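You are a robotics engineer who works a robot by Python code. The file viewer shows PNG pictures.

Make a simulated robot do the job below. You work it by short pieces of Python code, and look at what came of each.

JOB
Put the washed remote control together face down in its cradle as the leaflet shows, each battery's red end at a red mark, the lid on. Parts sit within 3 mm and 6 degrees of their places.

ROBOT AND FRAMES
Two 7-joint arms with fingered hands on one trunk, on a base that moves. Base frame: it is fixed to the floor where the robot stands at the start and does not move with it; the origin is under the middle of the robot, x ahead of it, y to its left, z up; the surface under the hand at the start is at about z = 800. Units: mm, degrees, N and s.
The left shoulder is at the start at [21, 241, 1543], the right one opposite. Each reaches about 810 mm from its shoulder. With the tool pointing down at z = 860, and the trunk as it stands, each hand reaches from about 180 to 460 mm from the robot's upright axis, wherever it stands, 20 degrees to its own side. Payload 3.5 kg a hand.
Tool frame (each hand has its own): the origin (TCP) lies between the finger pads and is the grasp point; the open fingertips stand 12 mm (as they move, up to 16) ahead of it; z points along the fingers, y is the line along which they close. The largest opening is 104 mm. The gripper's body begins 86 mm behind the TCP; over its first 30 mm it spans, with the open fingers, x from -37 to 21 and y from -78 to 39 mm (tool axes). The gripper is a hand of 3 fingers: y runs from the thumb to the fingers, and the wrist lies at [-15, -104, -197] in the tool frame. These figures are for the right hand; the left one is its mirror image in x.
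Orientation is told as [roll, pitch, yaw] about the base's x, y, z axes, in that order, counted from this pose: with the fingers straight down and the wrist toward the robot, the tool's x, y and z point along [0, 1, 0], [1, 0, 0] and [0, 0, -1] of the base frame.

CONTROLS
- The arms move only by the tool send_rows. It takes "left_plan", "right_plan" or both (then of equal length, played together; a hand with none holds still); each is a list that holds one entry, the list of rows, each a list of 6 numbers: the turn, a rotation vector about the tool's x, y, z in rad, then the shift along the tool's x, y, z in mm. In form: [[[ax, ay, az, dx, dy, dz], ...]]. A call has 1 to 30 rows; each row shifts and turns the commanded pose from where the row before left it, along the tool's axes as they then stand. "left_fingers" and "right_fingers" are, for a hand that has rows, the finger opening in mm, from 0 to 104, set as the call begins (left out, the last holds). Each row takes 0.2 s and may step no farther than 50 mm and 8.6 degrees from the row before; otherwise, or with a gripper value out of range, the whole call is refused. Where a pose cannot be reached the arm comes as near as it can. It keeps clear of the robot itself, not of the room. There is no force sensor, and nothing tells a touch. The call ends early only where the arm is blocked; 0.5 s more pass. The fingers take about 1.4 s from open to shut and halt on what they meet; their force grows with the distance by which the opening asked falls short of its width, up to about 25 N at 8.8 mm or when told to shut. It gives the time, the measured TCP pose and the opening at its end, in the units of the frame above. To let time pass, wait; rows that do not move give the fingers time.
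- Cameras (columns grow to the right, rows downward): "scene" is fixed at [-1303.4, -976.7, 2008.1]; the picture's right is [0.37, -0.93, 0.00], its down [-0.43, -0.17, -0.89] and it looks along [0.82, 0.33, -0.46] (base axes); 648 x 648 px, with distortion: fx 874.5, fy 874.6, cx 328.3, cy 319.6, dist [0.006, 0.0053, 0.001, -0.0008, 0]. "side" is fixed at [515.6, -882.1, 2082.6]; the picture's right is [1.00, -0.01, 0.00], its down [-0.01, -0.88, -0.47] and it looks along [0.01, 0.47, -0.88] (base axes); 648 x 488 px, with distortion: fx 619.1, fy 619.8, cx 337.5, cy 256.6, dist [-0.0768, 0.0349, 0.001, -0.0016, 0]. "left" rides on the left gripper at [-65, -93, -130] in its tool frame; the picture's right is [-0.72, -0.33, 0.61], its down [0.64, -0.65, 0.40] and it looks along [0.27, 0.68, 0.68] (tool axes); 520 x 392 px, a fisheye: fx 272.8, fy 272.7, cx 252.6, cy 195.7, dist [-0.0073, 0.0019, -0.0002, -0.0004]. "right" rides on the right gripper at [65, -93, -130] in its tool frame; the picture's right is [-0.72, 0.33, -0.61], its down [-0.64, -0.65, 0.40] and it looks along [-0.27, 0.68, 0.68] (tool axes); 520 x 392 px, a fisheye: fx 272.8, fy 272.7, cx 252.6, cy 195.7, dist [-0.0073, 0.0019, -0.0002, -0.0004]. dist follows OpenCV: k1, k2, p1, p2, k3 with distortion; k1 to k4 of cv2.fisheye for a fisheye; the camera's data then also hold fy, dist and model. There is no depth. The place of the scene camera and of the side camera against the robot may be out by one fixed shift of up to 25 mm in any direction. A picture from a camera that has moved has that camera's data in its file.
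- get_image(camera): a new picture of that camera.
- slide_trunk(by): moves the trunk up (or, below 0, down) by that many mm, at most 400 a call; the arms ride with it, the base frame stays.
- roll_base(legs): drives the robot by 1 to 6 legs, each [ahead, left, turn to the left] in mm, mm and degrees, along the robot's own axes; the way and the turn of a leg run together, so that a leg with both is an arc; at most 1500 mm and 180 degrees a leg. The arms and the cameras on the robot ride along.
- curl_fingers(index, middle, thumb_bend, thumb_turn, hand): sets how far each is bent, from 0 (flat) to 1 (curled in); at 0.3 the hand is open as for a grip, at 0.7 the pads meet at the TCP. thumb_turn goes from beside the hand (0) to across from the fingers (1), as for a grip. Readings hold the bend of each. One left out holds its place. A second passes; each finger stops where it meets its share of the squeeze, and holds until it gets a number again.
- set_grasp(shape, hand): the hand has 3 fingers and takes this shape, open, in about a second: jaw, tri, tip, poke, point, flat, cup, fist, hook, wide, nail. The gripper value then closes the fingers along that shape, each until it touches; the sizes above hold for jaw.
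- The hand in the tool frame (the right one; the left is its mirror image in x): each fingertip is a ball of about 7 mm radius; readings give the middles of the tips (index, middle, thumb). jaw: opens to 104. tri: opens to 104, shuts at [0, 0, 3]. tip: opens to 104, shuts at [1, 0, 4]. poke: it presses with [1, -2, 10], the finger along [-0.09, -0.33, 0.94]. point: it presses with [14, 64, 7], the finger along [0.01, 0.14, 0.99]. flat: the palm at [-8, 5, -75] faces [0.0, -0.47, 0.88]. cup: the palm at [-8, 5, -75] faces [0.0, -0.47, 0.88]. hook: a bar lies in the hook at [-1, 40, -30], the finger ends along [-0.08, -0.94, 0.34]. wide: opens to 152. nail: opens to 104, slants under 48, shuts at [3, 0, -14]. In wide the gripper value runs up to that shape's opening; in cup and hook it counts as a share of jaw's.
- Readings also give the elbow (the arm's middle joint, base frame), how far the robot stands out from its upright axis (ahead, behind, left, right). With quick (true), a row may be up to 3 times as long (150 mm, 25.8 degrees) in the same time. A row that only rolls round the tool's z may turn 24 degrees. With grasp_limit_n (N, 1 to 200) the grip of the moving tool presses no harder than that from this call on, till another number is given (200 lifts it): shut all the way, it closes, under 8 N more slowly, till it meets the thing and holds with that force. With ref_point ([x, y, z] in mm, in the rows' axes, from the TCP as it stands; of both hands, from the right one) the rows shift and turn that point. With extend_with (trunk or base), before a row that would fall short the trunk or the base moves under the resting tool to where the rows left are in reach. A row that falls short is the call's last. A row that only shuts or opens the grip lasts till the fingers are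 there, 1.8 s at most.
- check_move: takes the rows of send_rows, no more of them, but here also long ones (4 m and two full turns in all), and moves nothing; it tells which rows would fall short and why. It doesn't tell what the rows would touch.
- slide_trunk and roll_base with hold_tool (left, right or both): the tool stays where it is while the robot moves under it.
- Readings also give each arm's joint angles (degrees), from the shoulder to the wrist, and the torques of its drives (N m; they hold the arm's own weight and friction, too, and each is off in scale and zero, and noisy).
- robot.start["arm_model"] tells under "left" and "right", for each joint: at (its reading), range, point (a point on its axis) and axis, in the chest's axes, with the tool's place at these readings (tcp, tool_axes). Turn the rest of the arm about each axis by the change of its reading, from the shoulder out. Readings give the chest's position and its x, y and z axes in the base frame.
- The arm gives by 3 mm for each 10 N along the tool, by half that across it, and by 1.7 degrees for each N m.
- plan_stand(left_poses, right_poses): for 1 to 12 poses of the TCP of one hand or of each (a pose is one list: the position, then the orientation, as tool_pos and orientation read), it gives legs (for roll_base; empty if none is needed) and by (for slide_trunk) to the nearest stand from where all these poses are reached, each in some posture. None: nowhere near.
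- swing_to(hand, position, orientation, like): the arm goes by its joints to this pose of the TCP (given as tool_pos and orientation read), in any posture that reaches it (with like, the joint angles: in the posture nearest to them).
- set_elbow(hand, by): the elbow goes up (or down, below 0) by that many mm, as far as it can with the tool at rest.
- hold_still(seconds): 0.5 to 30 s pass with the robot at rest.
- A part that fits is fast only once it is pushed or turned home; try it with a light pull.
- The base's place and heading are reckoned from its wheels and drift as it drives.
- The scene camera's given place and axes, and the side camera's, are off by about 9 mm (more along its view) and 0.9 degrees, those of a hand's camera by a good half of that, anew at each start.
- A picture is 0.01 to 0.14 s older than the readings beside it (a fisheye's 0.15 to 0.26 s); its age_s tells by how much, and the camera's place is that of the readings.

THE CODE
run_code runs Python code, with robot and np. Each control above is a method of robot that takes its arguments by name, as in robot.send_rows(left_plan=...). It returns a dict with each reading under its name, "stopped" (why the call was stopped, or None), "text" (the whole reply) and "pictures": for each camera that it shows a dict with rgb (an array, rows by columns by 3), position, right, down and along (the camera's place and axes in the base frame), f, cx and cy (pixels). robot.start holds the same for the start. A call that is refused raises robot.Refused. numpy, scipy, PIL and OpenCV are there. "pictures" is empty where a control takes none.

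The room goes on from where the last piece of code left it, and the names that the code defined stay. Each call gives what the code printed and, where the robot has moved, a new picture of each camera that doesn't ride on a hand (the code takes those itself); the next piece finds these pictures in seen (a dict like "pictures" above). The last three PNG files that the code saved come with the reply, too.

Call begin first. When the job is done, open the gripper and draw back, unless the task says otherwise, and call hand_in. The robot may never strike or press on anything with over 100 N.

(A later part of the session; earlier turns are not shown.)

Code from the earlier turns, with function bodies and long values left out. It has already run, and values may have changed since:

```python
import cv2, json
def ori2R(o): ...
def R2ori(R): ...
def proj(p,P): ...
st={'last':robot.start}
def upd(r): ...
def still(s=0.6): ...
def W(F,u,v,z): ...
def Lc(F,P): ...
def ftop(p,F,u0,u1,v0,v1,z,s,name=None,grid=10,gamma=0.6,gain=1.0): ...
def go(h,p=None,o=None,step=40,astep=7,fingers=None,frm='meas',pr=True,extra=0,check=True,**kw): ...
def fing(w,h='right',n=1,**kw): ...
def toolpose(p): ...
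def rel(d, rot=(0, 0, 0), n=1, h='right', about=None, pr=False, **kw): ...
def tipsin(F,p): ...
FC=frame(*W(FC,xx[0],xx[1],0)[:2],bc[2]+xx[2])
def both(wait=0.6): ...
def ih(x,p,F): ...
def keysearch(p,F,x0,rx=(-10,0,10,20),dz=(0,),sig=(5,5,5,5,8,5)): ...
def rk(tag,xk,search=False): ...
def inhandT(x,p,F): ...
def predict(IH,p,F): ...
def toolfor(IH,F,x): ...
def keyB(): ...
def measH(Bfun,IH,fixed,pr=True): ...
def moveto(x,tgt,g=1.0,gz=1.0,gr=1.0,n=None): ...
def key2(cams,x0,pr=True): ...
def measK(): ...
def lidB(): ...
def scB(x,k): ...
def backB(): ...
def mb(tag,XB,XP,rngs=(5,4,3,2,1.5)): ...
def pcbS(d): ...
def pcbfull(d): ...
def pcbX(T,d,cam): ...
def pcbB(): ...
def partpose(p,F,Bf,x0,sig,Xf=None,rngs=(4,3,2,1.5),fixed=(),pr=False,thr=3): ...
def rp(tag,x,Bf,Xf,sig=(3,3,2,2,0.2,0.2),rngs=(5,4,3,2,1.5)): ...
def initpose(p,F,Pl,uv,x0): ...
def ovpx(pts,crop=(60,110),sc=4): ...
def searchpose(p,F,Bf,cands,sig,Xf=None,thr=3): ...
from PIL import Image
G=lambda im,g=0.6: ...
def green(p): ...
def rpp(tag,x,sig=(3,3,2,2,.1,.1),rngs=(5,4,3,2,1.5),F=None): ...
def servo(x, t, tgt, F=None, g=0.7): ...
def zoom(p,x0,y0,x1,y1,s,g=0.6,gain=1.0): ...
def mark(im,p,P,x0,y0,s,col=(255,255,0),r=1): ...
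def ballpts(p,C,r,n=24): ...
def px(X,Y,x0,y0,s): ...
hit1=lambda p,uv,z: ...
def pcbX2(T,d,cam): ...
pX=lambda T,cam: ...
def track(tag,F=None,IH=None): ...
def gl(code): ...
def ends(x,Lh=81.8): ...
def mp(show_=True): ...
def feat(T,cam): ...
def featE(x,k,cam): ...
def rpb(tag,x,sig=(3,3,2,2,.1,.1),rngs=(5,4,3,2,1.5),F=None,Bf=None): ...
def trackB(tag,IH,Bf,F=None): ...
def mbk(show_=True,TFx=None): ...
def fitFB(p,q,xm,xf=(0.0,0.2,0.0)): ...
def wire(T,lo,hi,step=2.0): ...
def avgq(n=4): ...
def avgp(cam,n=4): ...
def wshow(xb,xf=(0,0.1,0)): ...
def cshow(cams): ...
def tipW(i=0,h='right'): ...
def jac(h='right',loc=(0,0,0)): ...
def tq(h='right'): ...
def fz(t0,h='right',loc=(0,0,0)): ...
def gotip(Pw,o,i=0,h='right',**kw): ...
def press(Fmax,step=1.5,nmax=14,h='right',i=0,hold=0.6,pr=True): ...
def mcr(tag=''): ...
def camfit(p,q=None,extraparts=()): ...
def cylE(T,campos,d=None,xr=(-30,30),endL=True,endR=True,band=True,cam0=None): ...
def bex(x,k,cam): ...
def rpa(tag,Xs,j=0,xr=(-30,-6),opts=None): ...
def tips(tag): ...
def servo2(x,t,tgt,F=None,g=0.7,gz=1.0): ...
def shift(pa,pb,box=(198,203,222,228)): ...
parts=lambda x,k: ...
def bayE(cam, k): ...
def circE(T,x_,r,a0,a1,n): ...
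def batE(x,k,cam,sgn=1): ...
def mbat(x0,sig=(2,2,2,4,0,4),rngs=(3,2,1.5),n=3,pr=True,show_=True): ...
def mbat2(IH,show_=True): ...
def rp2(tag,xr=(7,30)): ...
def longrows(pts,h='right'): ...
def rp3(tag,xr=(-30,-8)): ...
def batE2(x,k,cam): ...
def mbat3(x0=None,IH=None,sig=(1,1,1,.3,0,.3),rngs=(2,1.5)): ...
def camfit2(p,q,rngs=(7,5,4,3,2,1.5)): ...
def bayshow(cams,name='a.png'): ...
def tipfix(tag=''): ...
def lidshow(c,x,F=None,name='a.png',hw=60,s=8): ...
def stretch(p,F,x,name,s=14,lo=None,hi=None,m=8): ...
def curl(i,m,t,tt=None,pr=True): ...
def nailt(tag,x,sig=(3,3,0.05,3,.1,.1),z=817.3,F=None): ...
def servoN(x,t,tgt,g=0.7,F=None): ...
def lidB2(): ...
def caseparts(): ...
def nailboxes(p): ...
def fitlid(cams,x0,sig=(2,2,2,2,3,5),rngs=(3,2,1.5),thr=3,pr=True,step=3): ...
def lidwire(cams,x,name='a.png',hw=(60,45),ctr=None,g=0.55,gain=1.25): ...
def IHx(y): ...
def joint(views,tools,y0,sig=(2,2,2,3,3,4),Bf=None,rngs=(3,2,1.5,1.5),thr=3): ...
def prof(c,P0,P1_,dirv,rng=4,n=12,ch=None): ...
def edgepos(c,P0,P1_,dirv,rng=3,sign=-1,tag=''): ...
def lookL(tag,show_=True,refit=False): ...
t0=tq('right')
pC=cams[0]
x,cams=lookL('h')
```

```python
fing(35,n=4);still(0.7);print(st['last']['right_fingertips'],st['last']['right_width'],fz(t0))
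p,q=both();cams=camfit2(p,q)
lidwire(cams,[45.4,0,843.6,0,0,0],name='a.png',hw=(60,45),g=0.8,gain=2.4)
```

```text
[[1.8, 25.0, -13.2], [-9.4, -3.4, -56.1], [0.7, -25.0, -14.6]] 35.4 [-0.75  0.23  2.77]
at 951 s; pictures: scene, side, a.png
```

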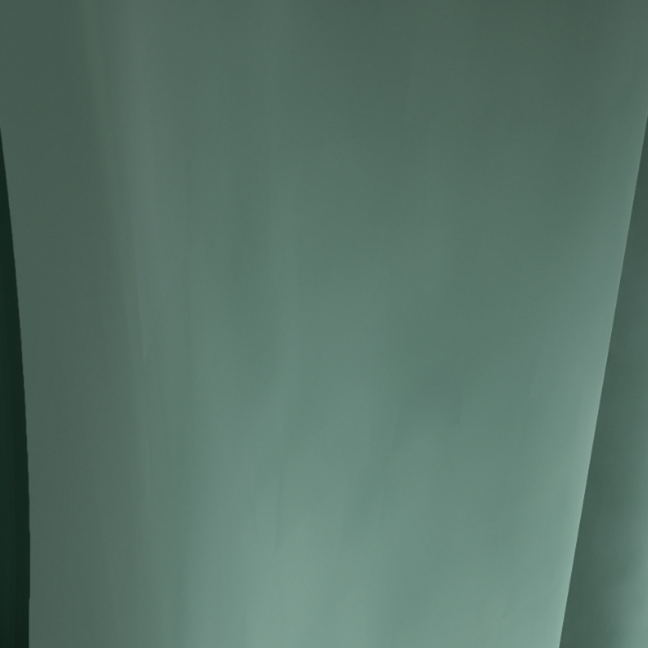

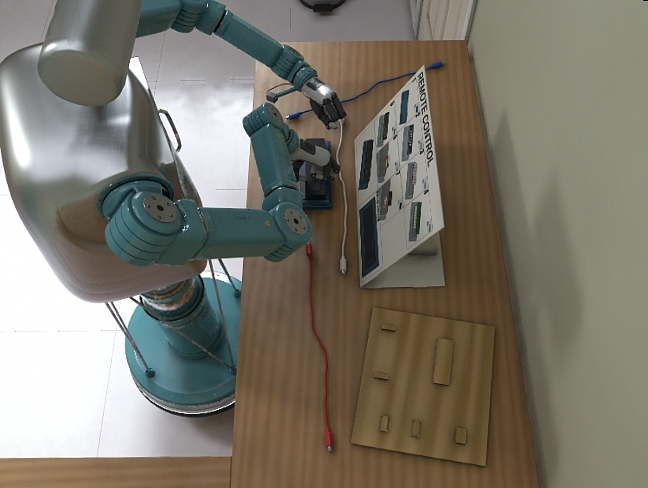

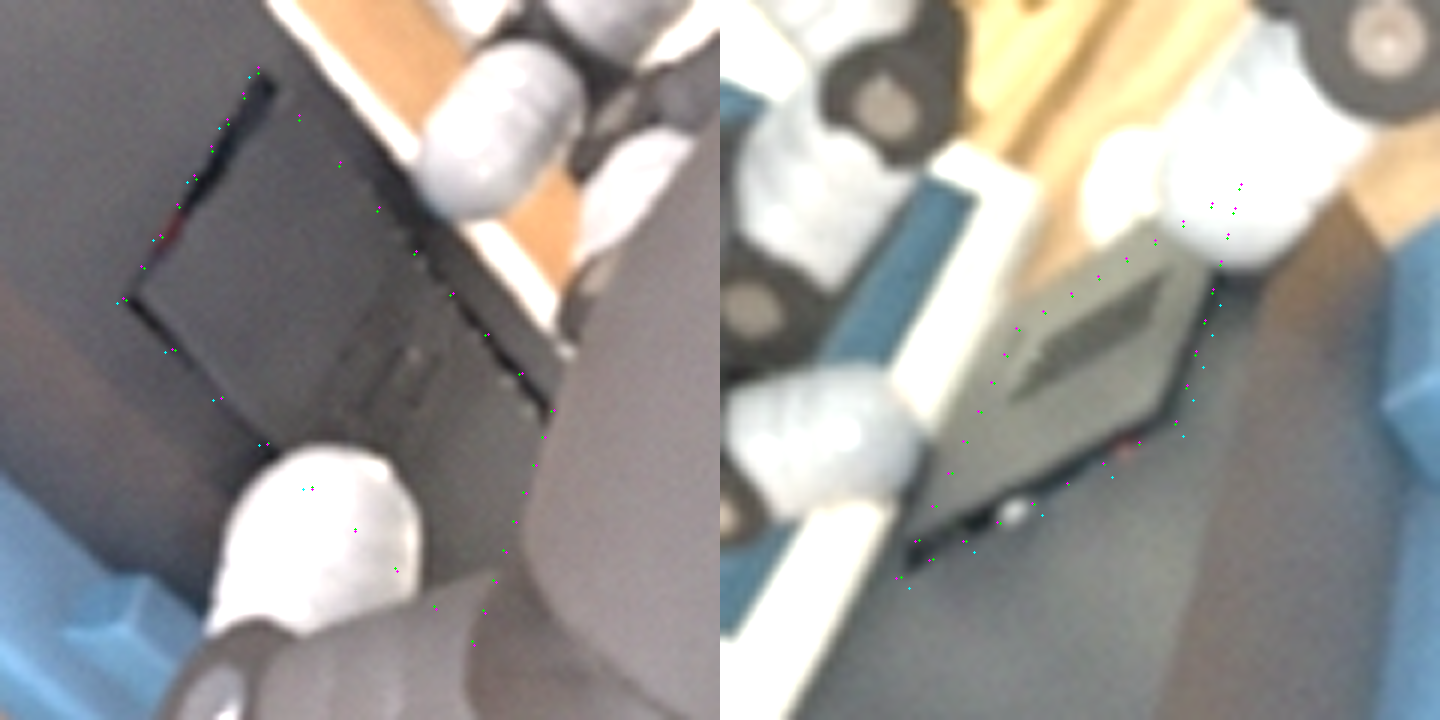

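```python
rel([0,0,14],n=4)
go('right',[464,-45,855],[0,0,0],step=12,astep=3);still(0.6)
def topview(name='a.png',z=845.0,n=5,g=0.8,gain=2.6,u0=8,u1=88):
    p,q=both();cams=camfit2(p,q);pa_=avgp(cams[0],n);qa_=dict(cams[1]);qa_['rgb']=avgq(n)['rgb']
    im=ftop(pa_,FC,u0,u1,-27,27,z,14,None,gamma=g,gain=gain)
    for (u,v) in [(18.3,-16.1),(72.8,-16.1),(72.8,16.3),(18.3,16.3)]:
        a=proj(pa_,W(FC,u,v,843.9)[None]);cv2.circle(im,(int((u-u0)*14),int((27-v)*14)),2,(255,0,255),-1)
    Image.fromarray(im).save(name)
    uv=proj(qa_,W(FC,45,0,845)[None])[0].astype(int);Image.fromarray(zoom(qa_,uv[0]-45,uv[1]-45,uv[0]+45,uv[1]+45,9,0.8,2.0)).save('b.png')
    return pa_,qa_
pa3,qa3=topview(z=843.9)
```

```text
right t 953.0 pos [464.2, -44.3, 855.0] ori [0.1, -0.3, 0.0] w 35.2 stopped None
at 954 s; pictures: scene, side, a.png, b.png
```

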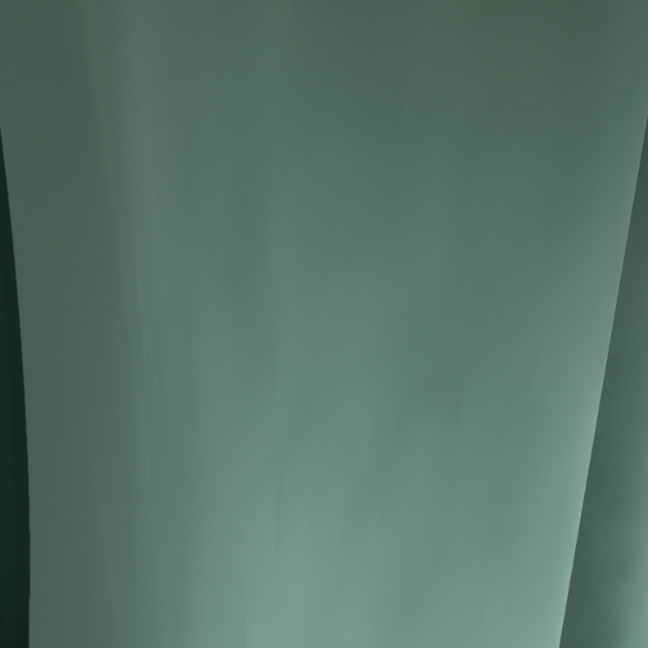

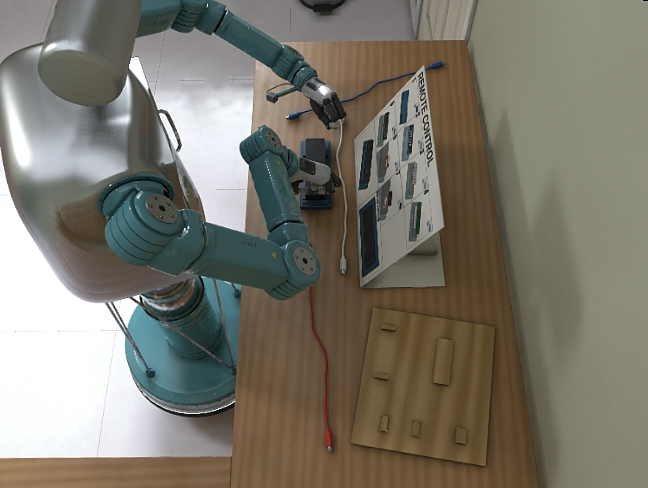

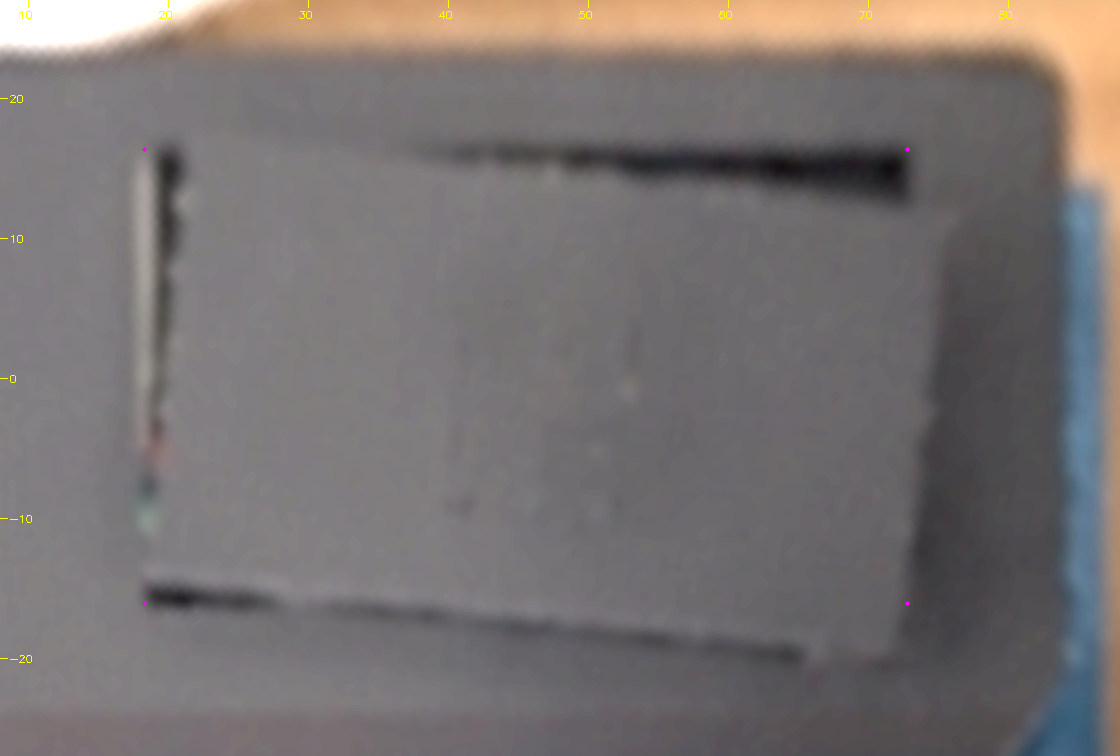

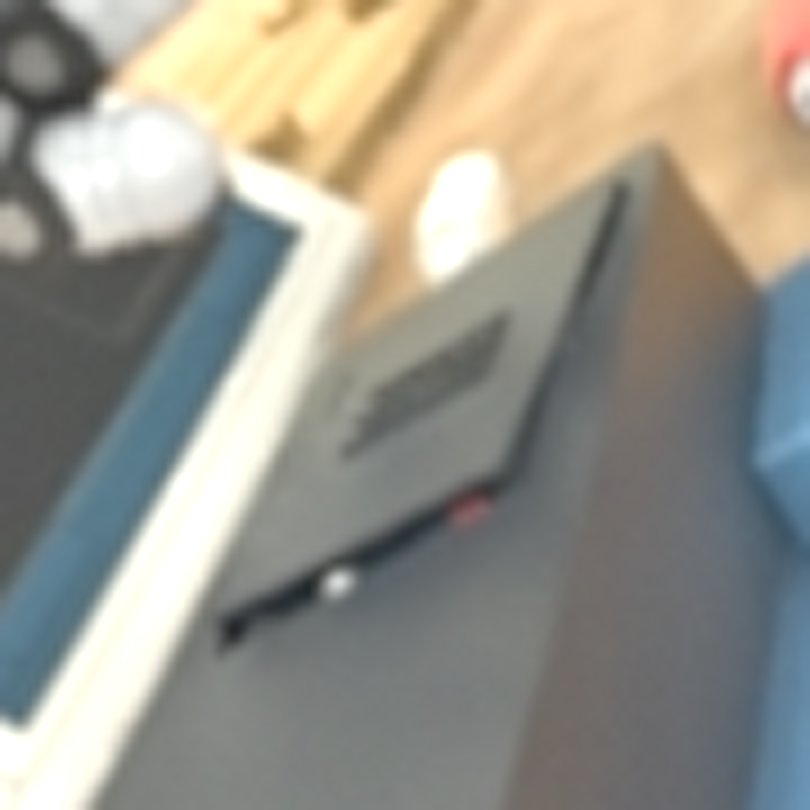

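```python
go('right',[440,-20,885],[0,0,0],step=15)
upd(robot.set_grasp(shape='jaw',hand='right'));still(1.0);fing(104,n=3,grasp_limit_n=200);still(0.8)
print(st['last']['right_fingertips'],st['last']['right_bend'])
oD=[-1.5,-13,0]
def gomid(Pw,o,**kw):
    tp=np.array(st['last']['right_fingertips']);return go('right',np.array(Pw)-ori2R(o)@((tp[0]+tp[1])/2),o,**kw)
gomid(W(FC,47,-2,872),oD,step=15,astep=3);still(0.6)
print(st['last']['right_joint angles'],[Lc(FC,tipW(i)) for i in range(3)])
p,q=both();cams=camfit2(p,q);print(tipsin(FC,cams[0]))
Image.fromarray(np.hstack([p['rgb'],q['rgb']]).astype(np.uint8)).resize((1560,588)).save('a.png')
```

```text
right t 955.3 pos [439.5, -21.3, 884.1] ori [0.1, 0.4, -0.1] w 35.2 stopped None
[[6.3, 59.1, 3.3], [-11.1, 58.8, 3.7], [-0.2, -59.3, 1.3]] [0.3, 0.3, 0.34, 0.97]
right t 962.0 pos [403.8, 2.4, 861.5] ori [-1.5, -13.0, 0.2] w 96.4 stopped None
[69.1, -5.7, -111.2, 100.4, 24.7, -115.3, 130.5] [array([ 38.69,   0.26, 872.13]), array([ 56.09,  -0.01, 872.11]), array([  45.38, -115.45,  847.  ])]
[[  36.52    3.12  870.06]
 [  53.93    2.85  870.03]
 [  43.18 -112.62  845.04]]
at 965 s; pictures: scene, side, a.png
```

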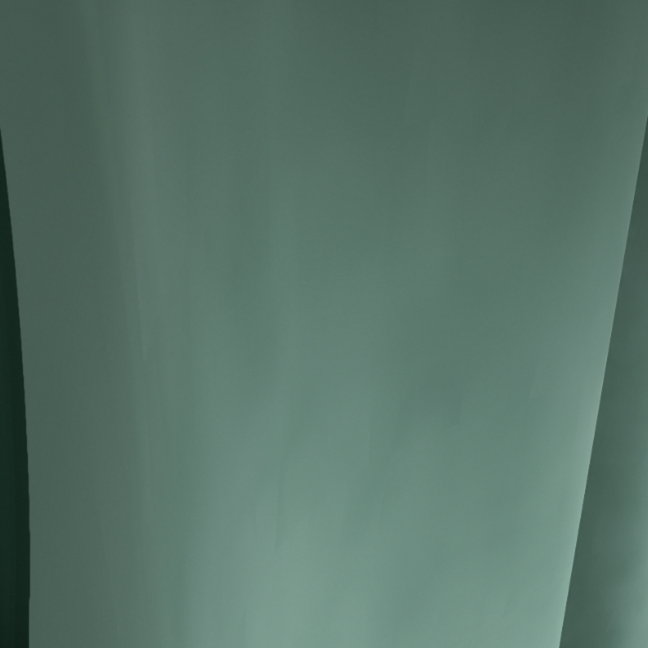

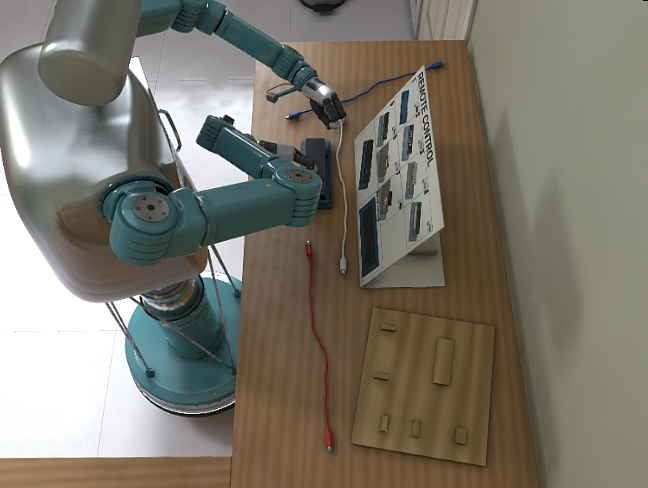

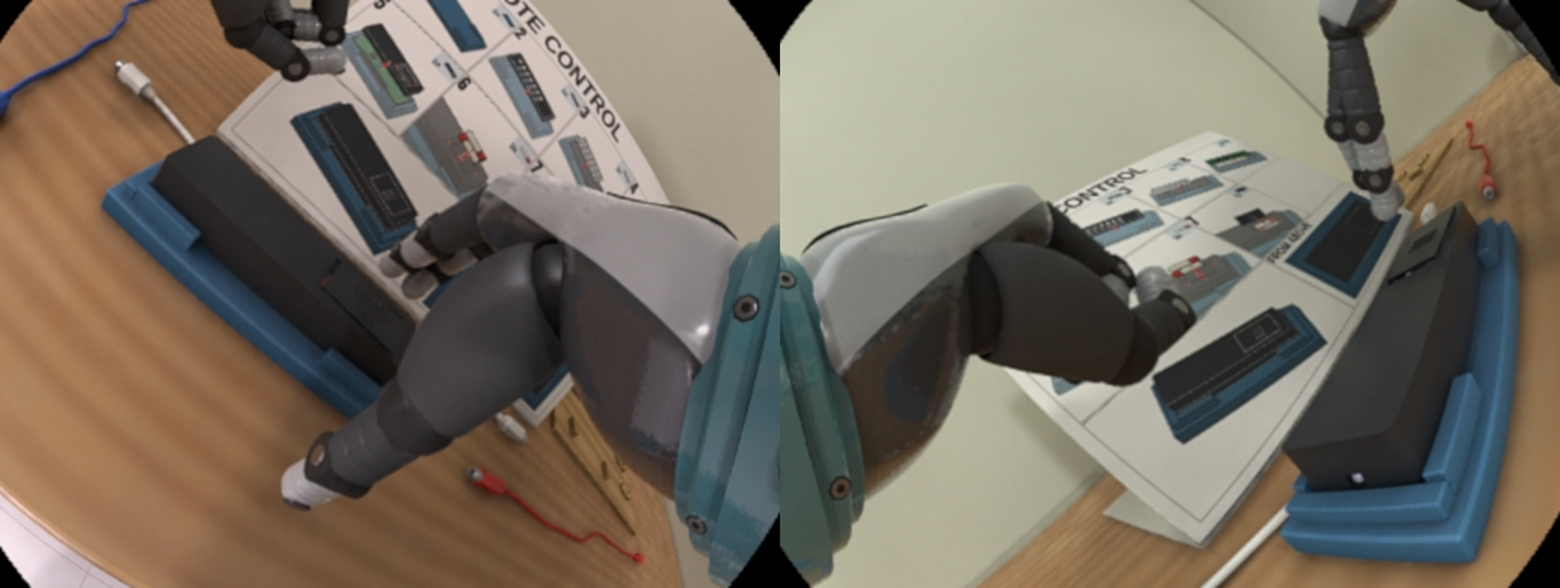

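```python
oD=[-1.5,-13,35]
gomid(W(FC,47,-2,875),[-1.5,-10,18],step=15,astep=3);print(st['last']['right_joint angles'])
gomid(W(FC,47,-2,870),oD,step=15,astep=3);still(0.6)
print(st['last']['right_joint angles'],st['last']['right_elbow'],[Lc(FC,tipW(i)) for i in range(3)])
DX0=[np.zeros(3),np.array([3.,3,-2]),np.array([-3.,3,-2]),np.array([3.,-3,-2])]
p,q=both();cams=camfit2(p,q);print(tipsin(FC,cams[0]));DX0=[cams[0]['position']-p['position']]
def tipshow(cams,x=None,name='a.png',hw=(45,45),g=0.7,gain=1.9,z=848):
    ims=[];tp=tipsin(FC,cams[0])
    rc=np.array([[18.3,-16.1,843.9],[72.8,-16.1,843.9],[72.8,16.3,843.9],[18.3,16.3,843.9]])
    for c_,h_ in zip(cams,hw):
        uv=proj(c_,W(FC,45,0,z)[None])[0].astype(int);box=(uv[0]-h_,uv[1]-h_,uv[0]+h_,uv[1]+h_);s=720//(2*h_)
        im=zoom(c_,*box,s,g,gain)
        for k in (0,1):mark(im,c_,ballpts(c_,W(FC,*tp[k]),7),box[0],box[1],s,(0,255,0))
        mark(im,c_,np.array([W(FC,*a) for a in rc]),box[0],box[1],s,(255,0,255),2);ims.append(im)
    Image.fromarray(np.hstack(ims)).save(name)
tipshow(cams,z=855)
```

```text
right t 969.6 pos [401.3, -14.2, 868.7] ori [-1.6, -10.0, 17.8] w 96.4 stopped None
[73.8, 3.9, -114.1, 114.6, 20.0, -105.0, 121.2]
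right t 971.9 pos [410.5, -30.1, 860.7] ori [-1.7, -13.1, 35.2] w 96.4 stopped None
[76.6, 13.2, -121.3, 122.0, 6.9, -92.0, 112.9] [486.9, -304.2, 1130.9] [array([ 38.85,  -7.31, 870.71]), array([ 53.3 ,   2.4 , 870.73]), array([110.41, -98.54, 845.8 ])]
  cam 75 [-0.53  0.78  1.  ]
  cam 77 [-0.14  1.67  0.52]
  cam 76 [-0.47  1.5   0.69]
  cam 76 [-0.41  0.47  0.9 ]
[[ 36.72  -5.38 869.69]
 [ 51.16   4.33 869.72]
 [108.33 -96.6  844.86]]
at 975 s; pictures: scene, side, a.png
```

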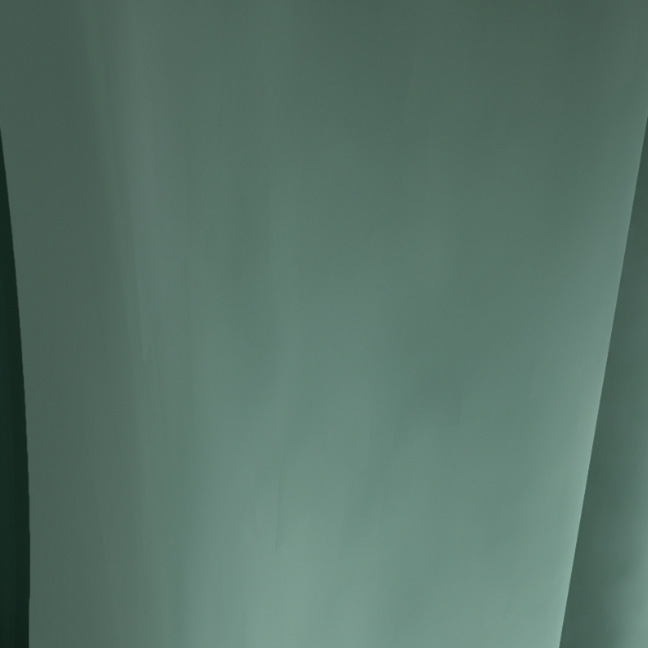

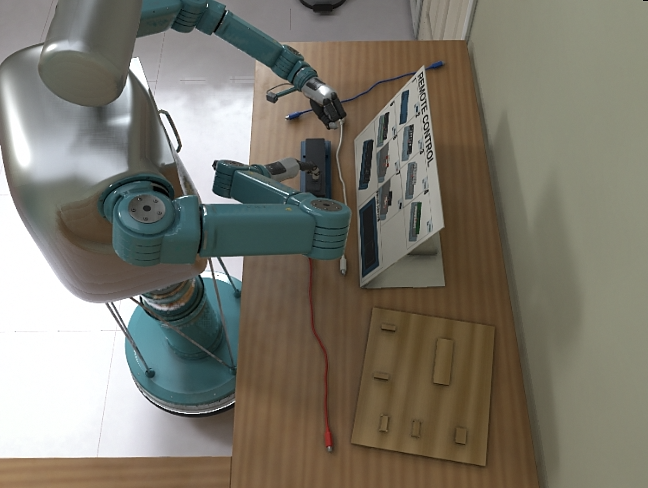

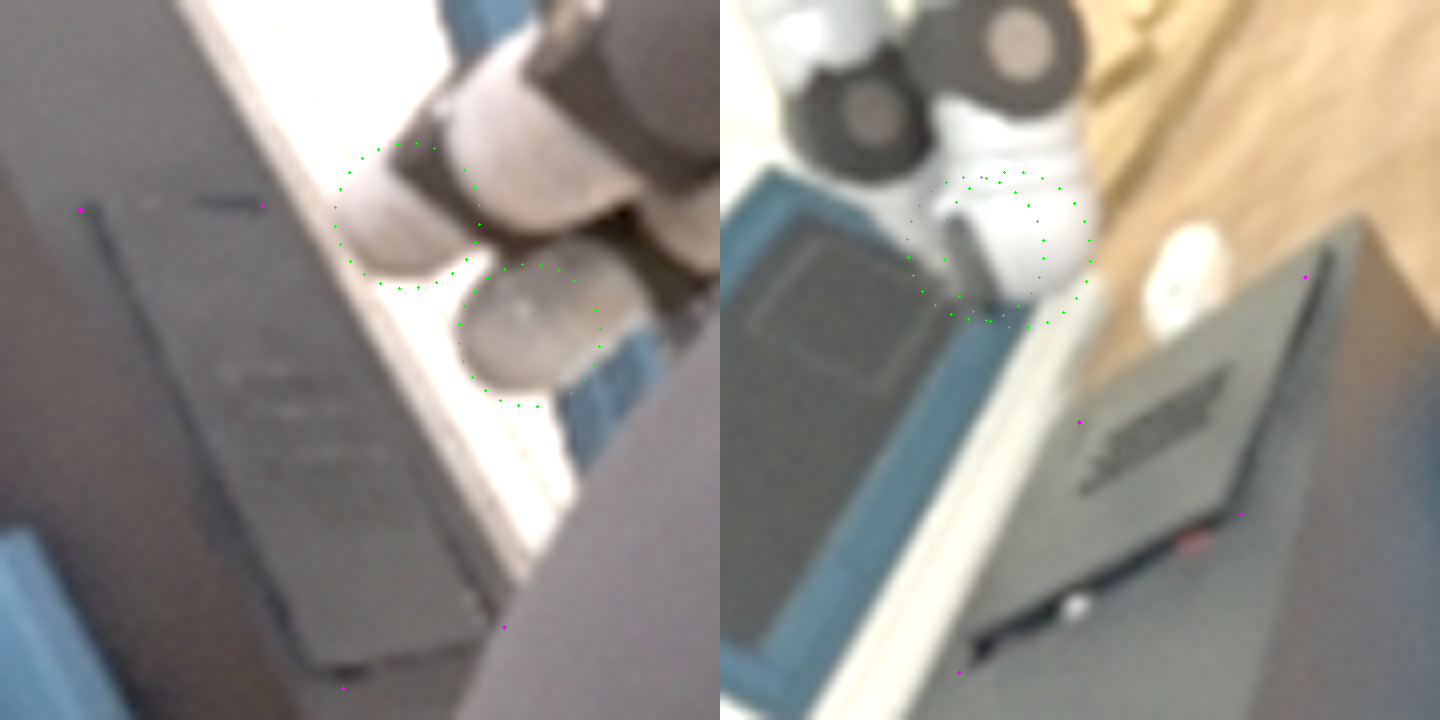

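```python
def look2(tag,n=1,z=845.2,g=0.8,gain=2.6):
    p,q=both();cams=camfit2(p,q);tp=tipsin(FC,cams[0])
    if n>1:
        cams=[avgp(cams[0],n),dict(cams[1],rgb=avgq(n)['rgb'])]
    print(tag,'tips',tp[0],tp[1],'mid',(tp[0]+tp[1])/2,'ang',round(np.degrees(np.arctan2(*(tp[1]-tp[0])[[1,0]])),1),'yaw',R2ori(toolpose(cams[0])[1]))
    ims=[]
    for c_ in cams:
        im=ftop(c_,FC,10,85,-26,26,z,11,None,gamma=g,gain=gain if c_ is cams[0] else gain*0.7)
        cv2.rectangle(im,(int(8.3*11),int((26-16.3)*11)),(int(62.8*11),int((26+16.1)*11)),(255,0,255),1) if False else [cv2.circle(im,(int((u-10)*11),int((26-v)*11)),2,(255,0,255),-1) for u in (18.3,45.5,72.8) for v in (-16.1,16.3)]
        ims.append(im)
    Image.fromarray(np.hstack(ims)).save('b.png');tipshow(cams)
    return cams,tp
tp=tipsin(FC,cams[0]);m=(tp[0]+tp[1])/2
rel((46.9-m[0])*FC[1]+(-2.2-m[1])*FC[2]+np.array([0,0,855-m[2]]),n=4);still(0.6)
cams,tp=look2('a',n=3)
```

```text
a tips [ 40.54  -6.45 856.1 ] [ 54.99   3.26 856.13] mid [ 47.76  -1.6  856.12] ang 33.9 yaw [ -1.63 -13.13  34.99]
at 985 s; pictures: scene, side, b.png, a.png
```

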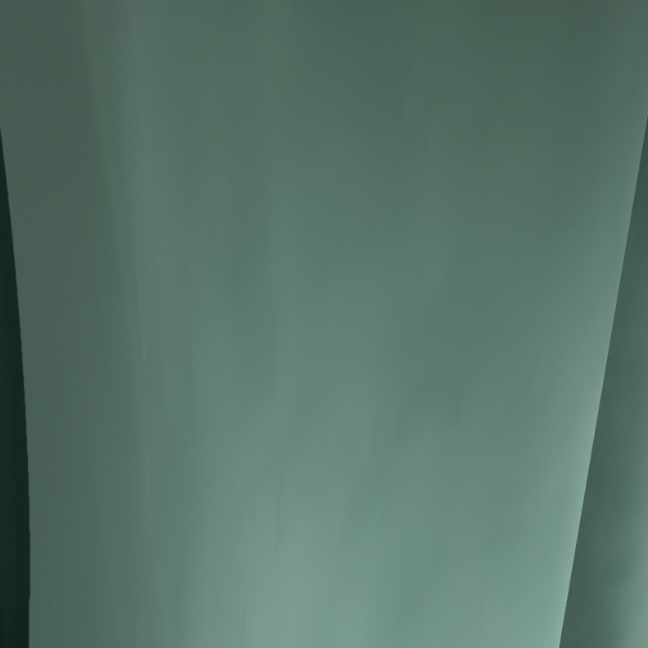

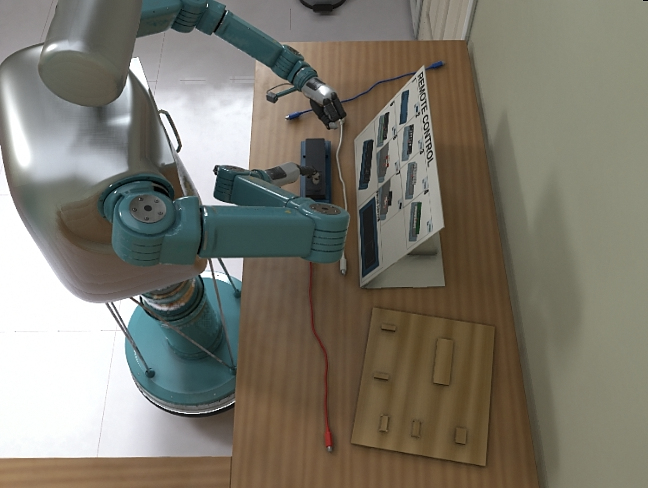

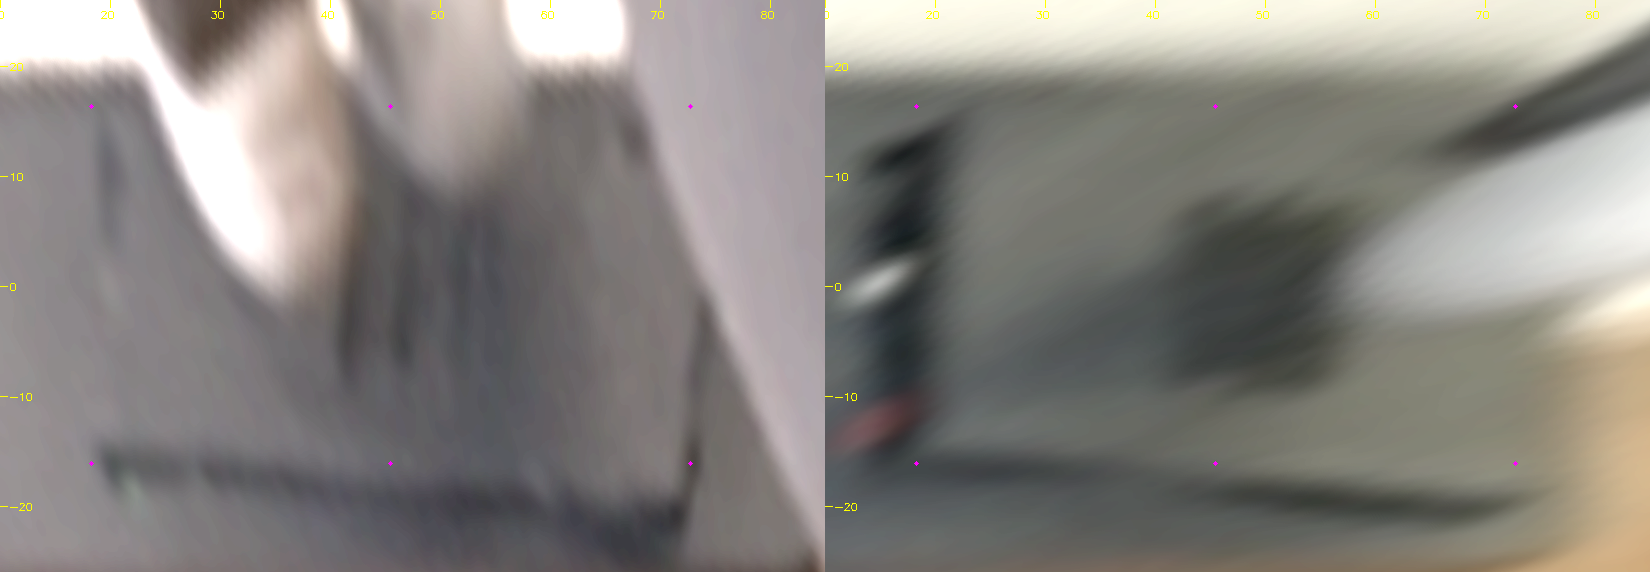

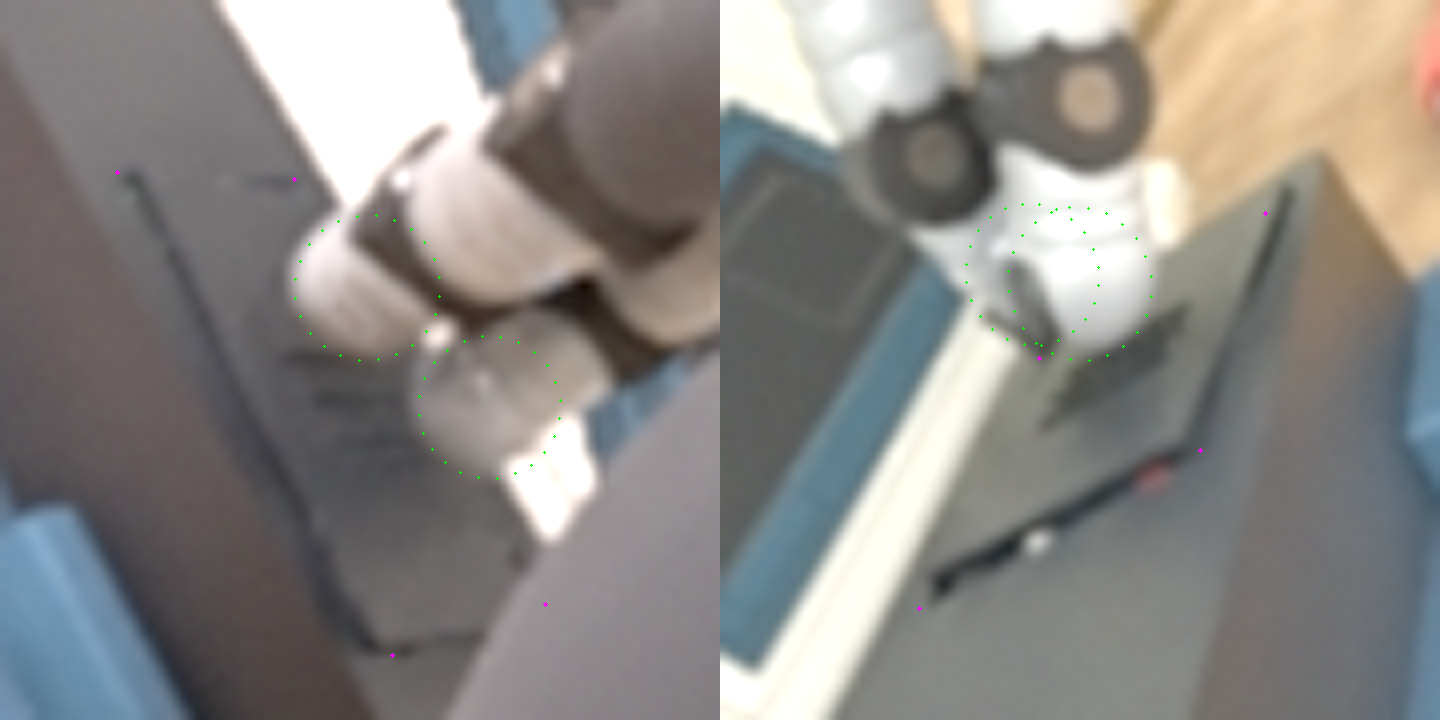

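```python
rel(-0.8*FC[1]-0.5*FC[2]+np.array([0,0,-1.5]),n=1);still(0.5)
t0=np.mean([(still(0.5),tq('right'))[1] for i in range(3)],0)
def FF(n=2):
    tp_=np.array(st['last']['right_fingertips']);return np.mean([(still(0.5),fz(t0,'right',(tp_[0]+tp_[1])/2))[1] for i in range(n)],0)
for k in range(7):
    rel([0,0,-1.1],n=1);F_=FF();m=(Lc(FC,tipW(0))+Lc(FC,tipW(1)))/2
    print(k,m,np.round(F_,1),st['last']['right_fingertips'][:2])
    if F_[2]>2.8:break
cams,tp=look2('b',n=3)
```

```text
0 [ 47.77  -4.36 852.52] [ 0.5  0.6 -0.6] [[6.3, 59.1, 3.3], [-11.1, 58.8, 3.7]]
1 [ 47.82  -4.34 852.14] [0.1 0.3 1. ] [[6.3, 59.1, 3.3], [-11.3, 58.9, 3.9]]
2 [ 49.28  -3.04 852.32] [-0.   1.3  1.6] [[6.3, 59.1, 3.3], [-11.6, 59.5, 4.5]]
3 [ 49.32  -3.3  852.24] [-0.1  0.6  3.8] [[6.3, 59.1, 3.3], [-11.6, 59.5, 4.5]]
b tips [ 40.33  -7.02 852.56] [ 54.7    3.71 851.98] mid [ 47.51  -1.65 852.27] ang 36.7 yaw [ -1.62 -13.87  35.05]
at 1008 s; pictures: scene, side, b.png, a.png
```

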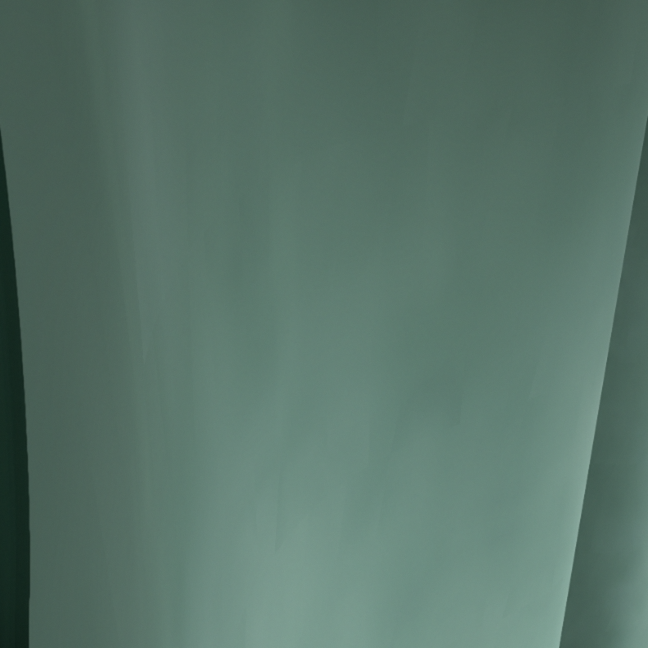

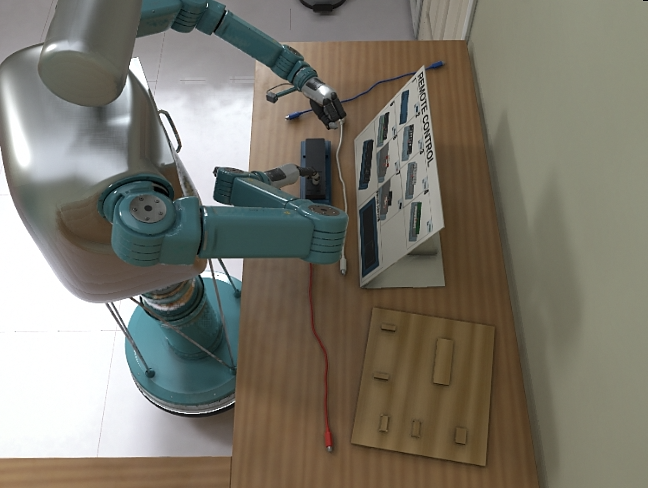

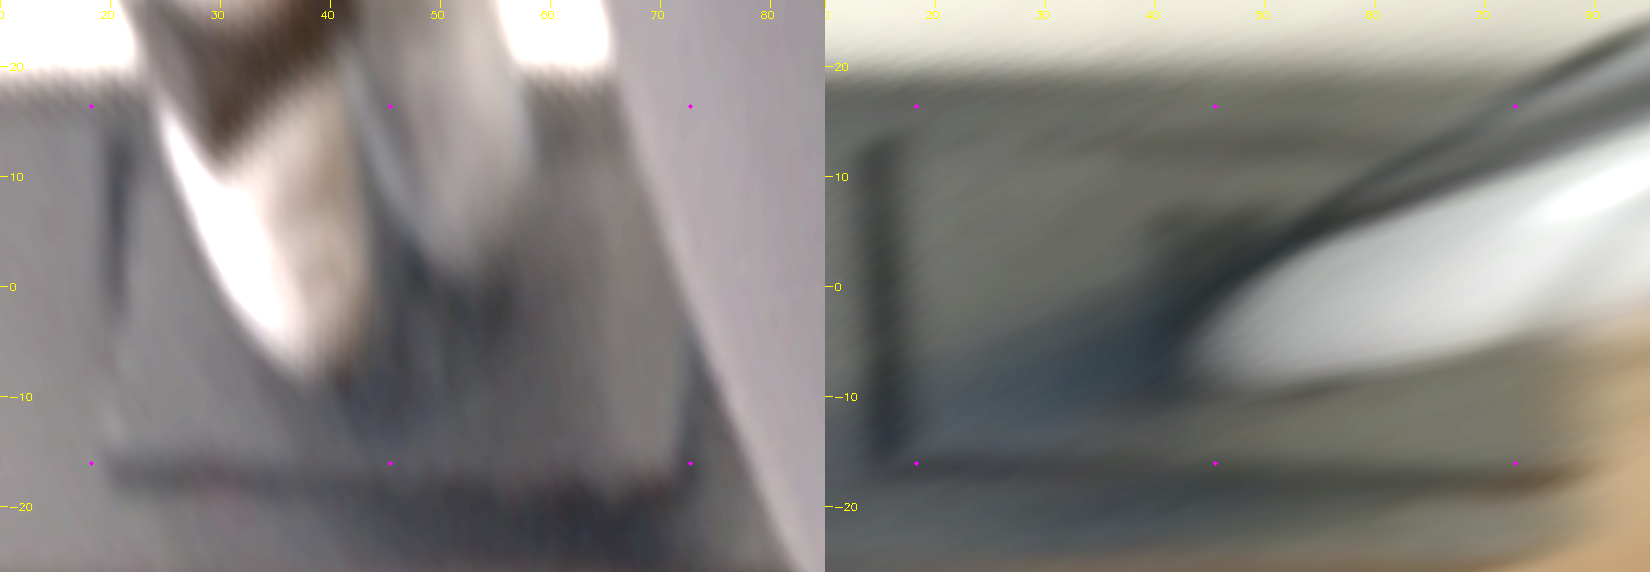

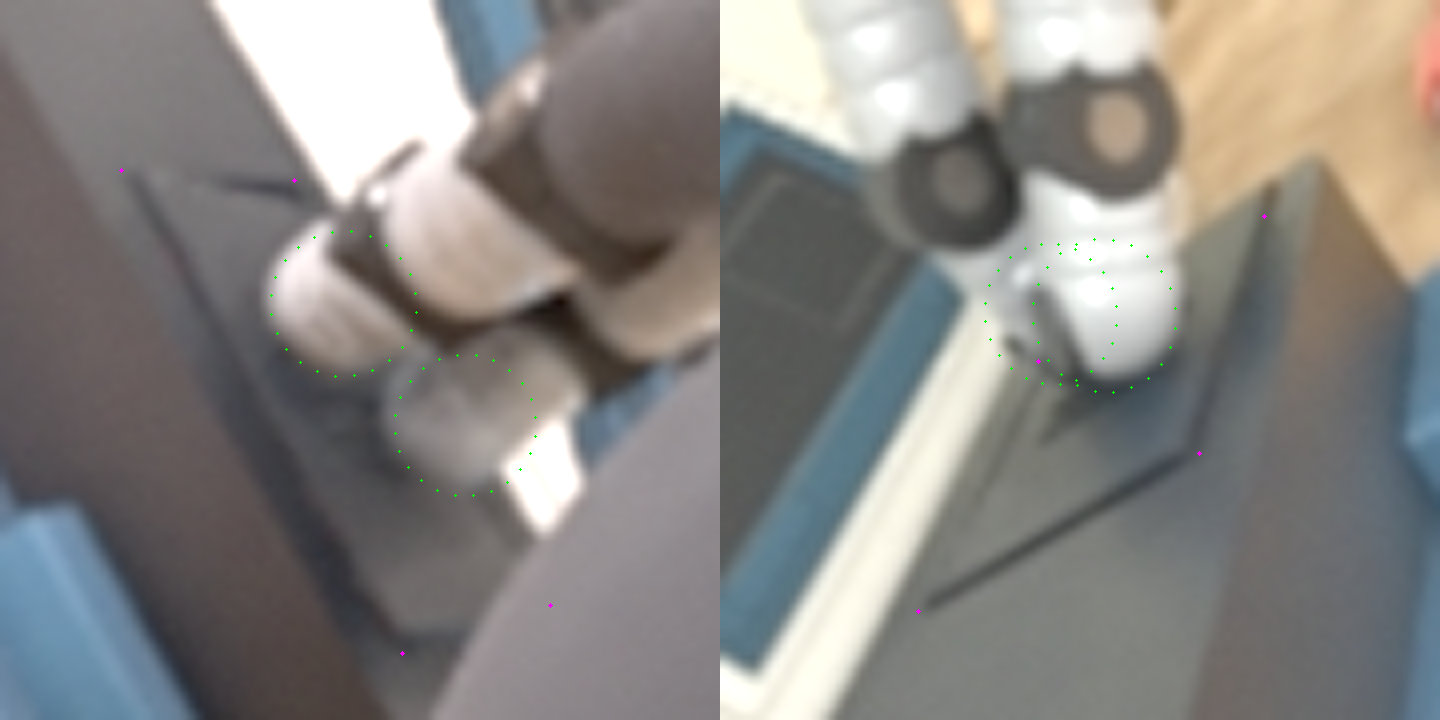

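```python
def midW(): return (tipW(0)+tipW(1))/2
rel(-0.6*FC[1]+1.5*FC[2]+np.array([0,0,-0.4]),rot=(0,0,2),n=3,about=midW());F_=FF();print(np.round(F_,1),st['last']['right_fingertips'][:2])
cams,tp=look2('c',n=3)
```

```text
[-1.   1.6  4.7] [[6.3, 59.1, 3.3], [-11.6, 59.5, 4.5]]
c tips [ 40.26  -6.27 852.2 ] [ 54.21   5.01 851.63] mid [ 47.24  -0.63 851.91] ang 38.9 yaw [ -1.64 -13.89  37.25]
at 1019 s; pictures: scene, side, b.png, a.png
```

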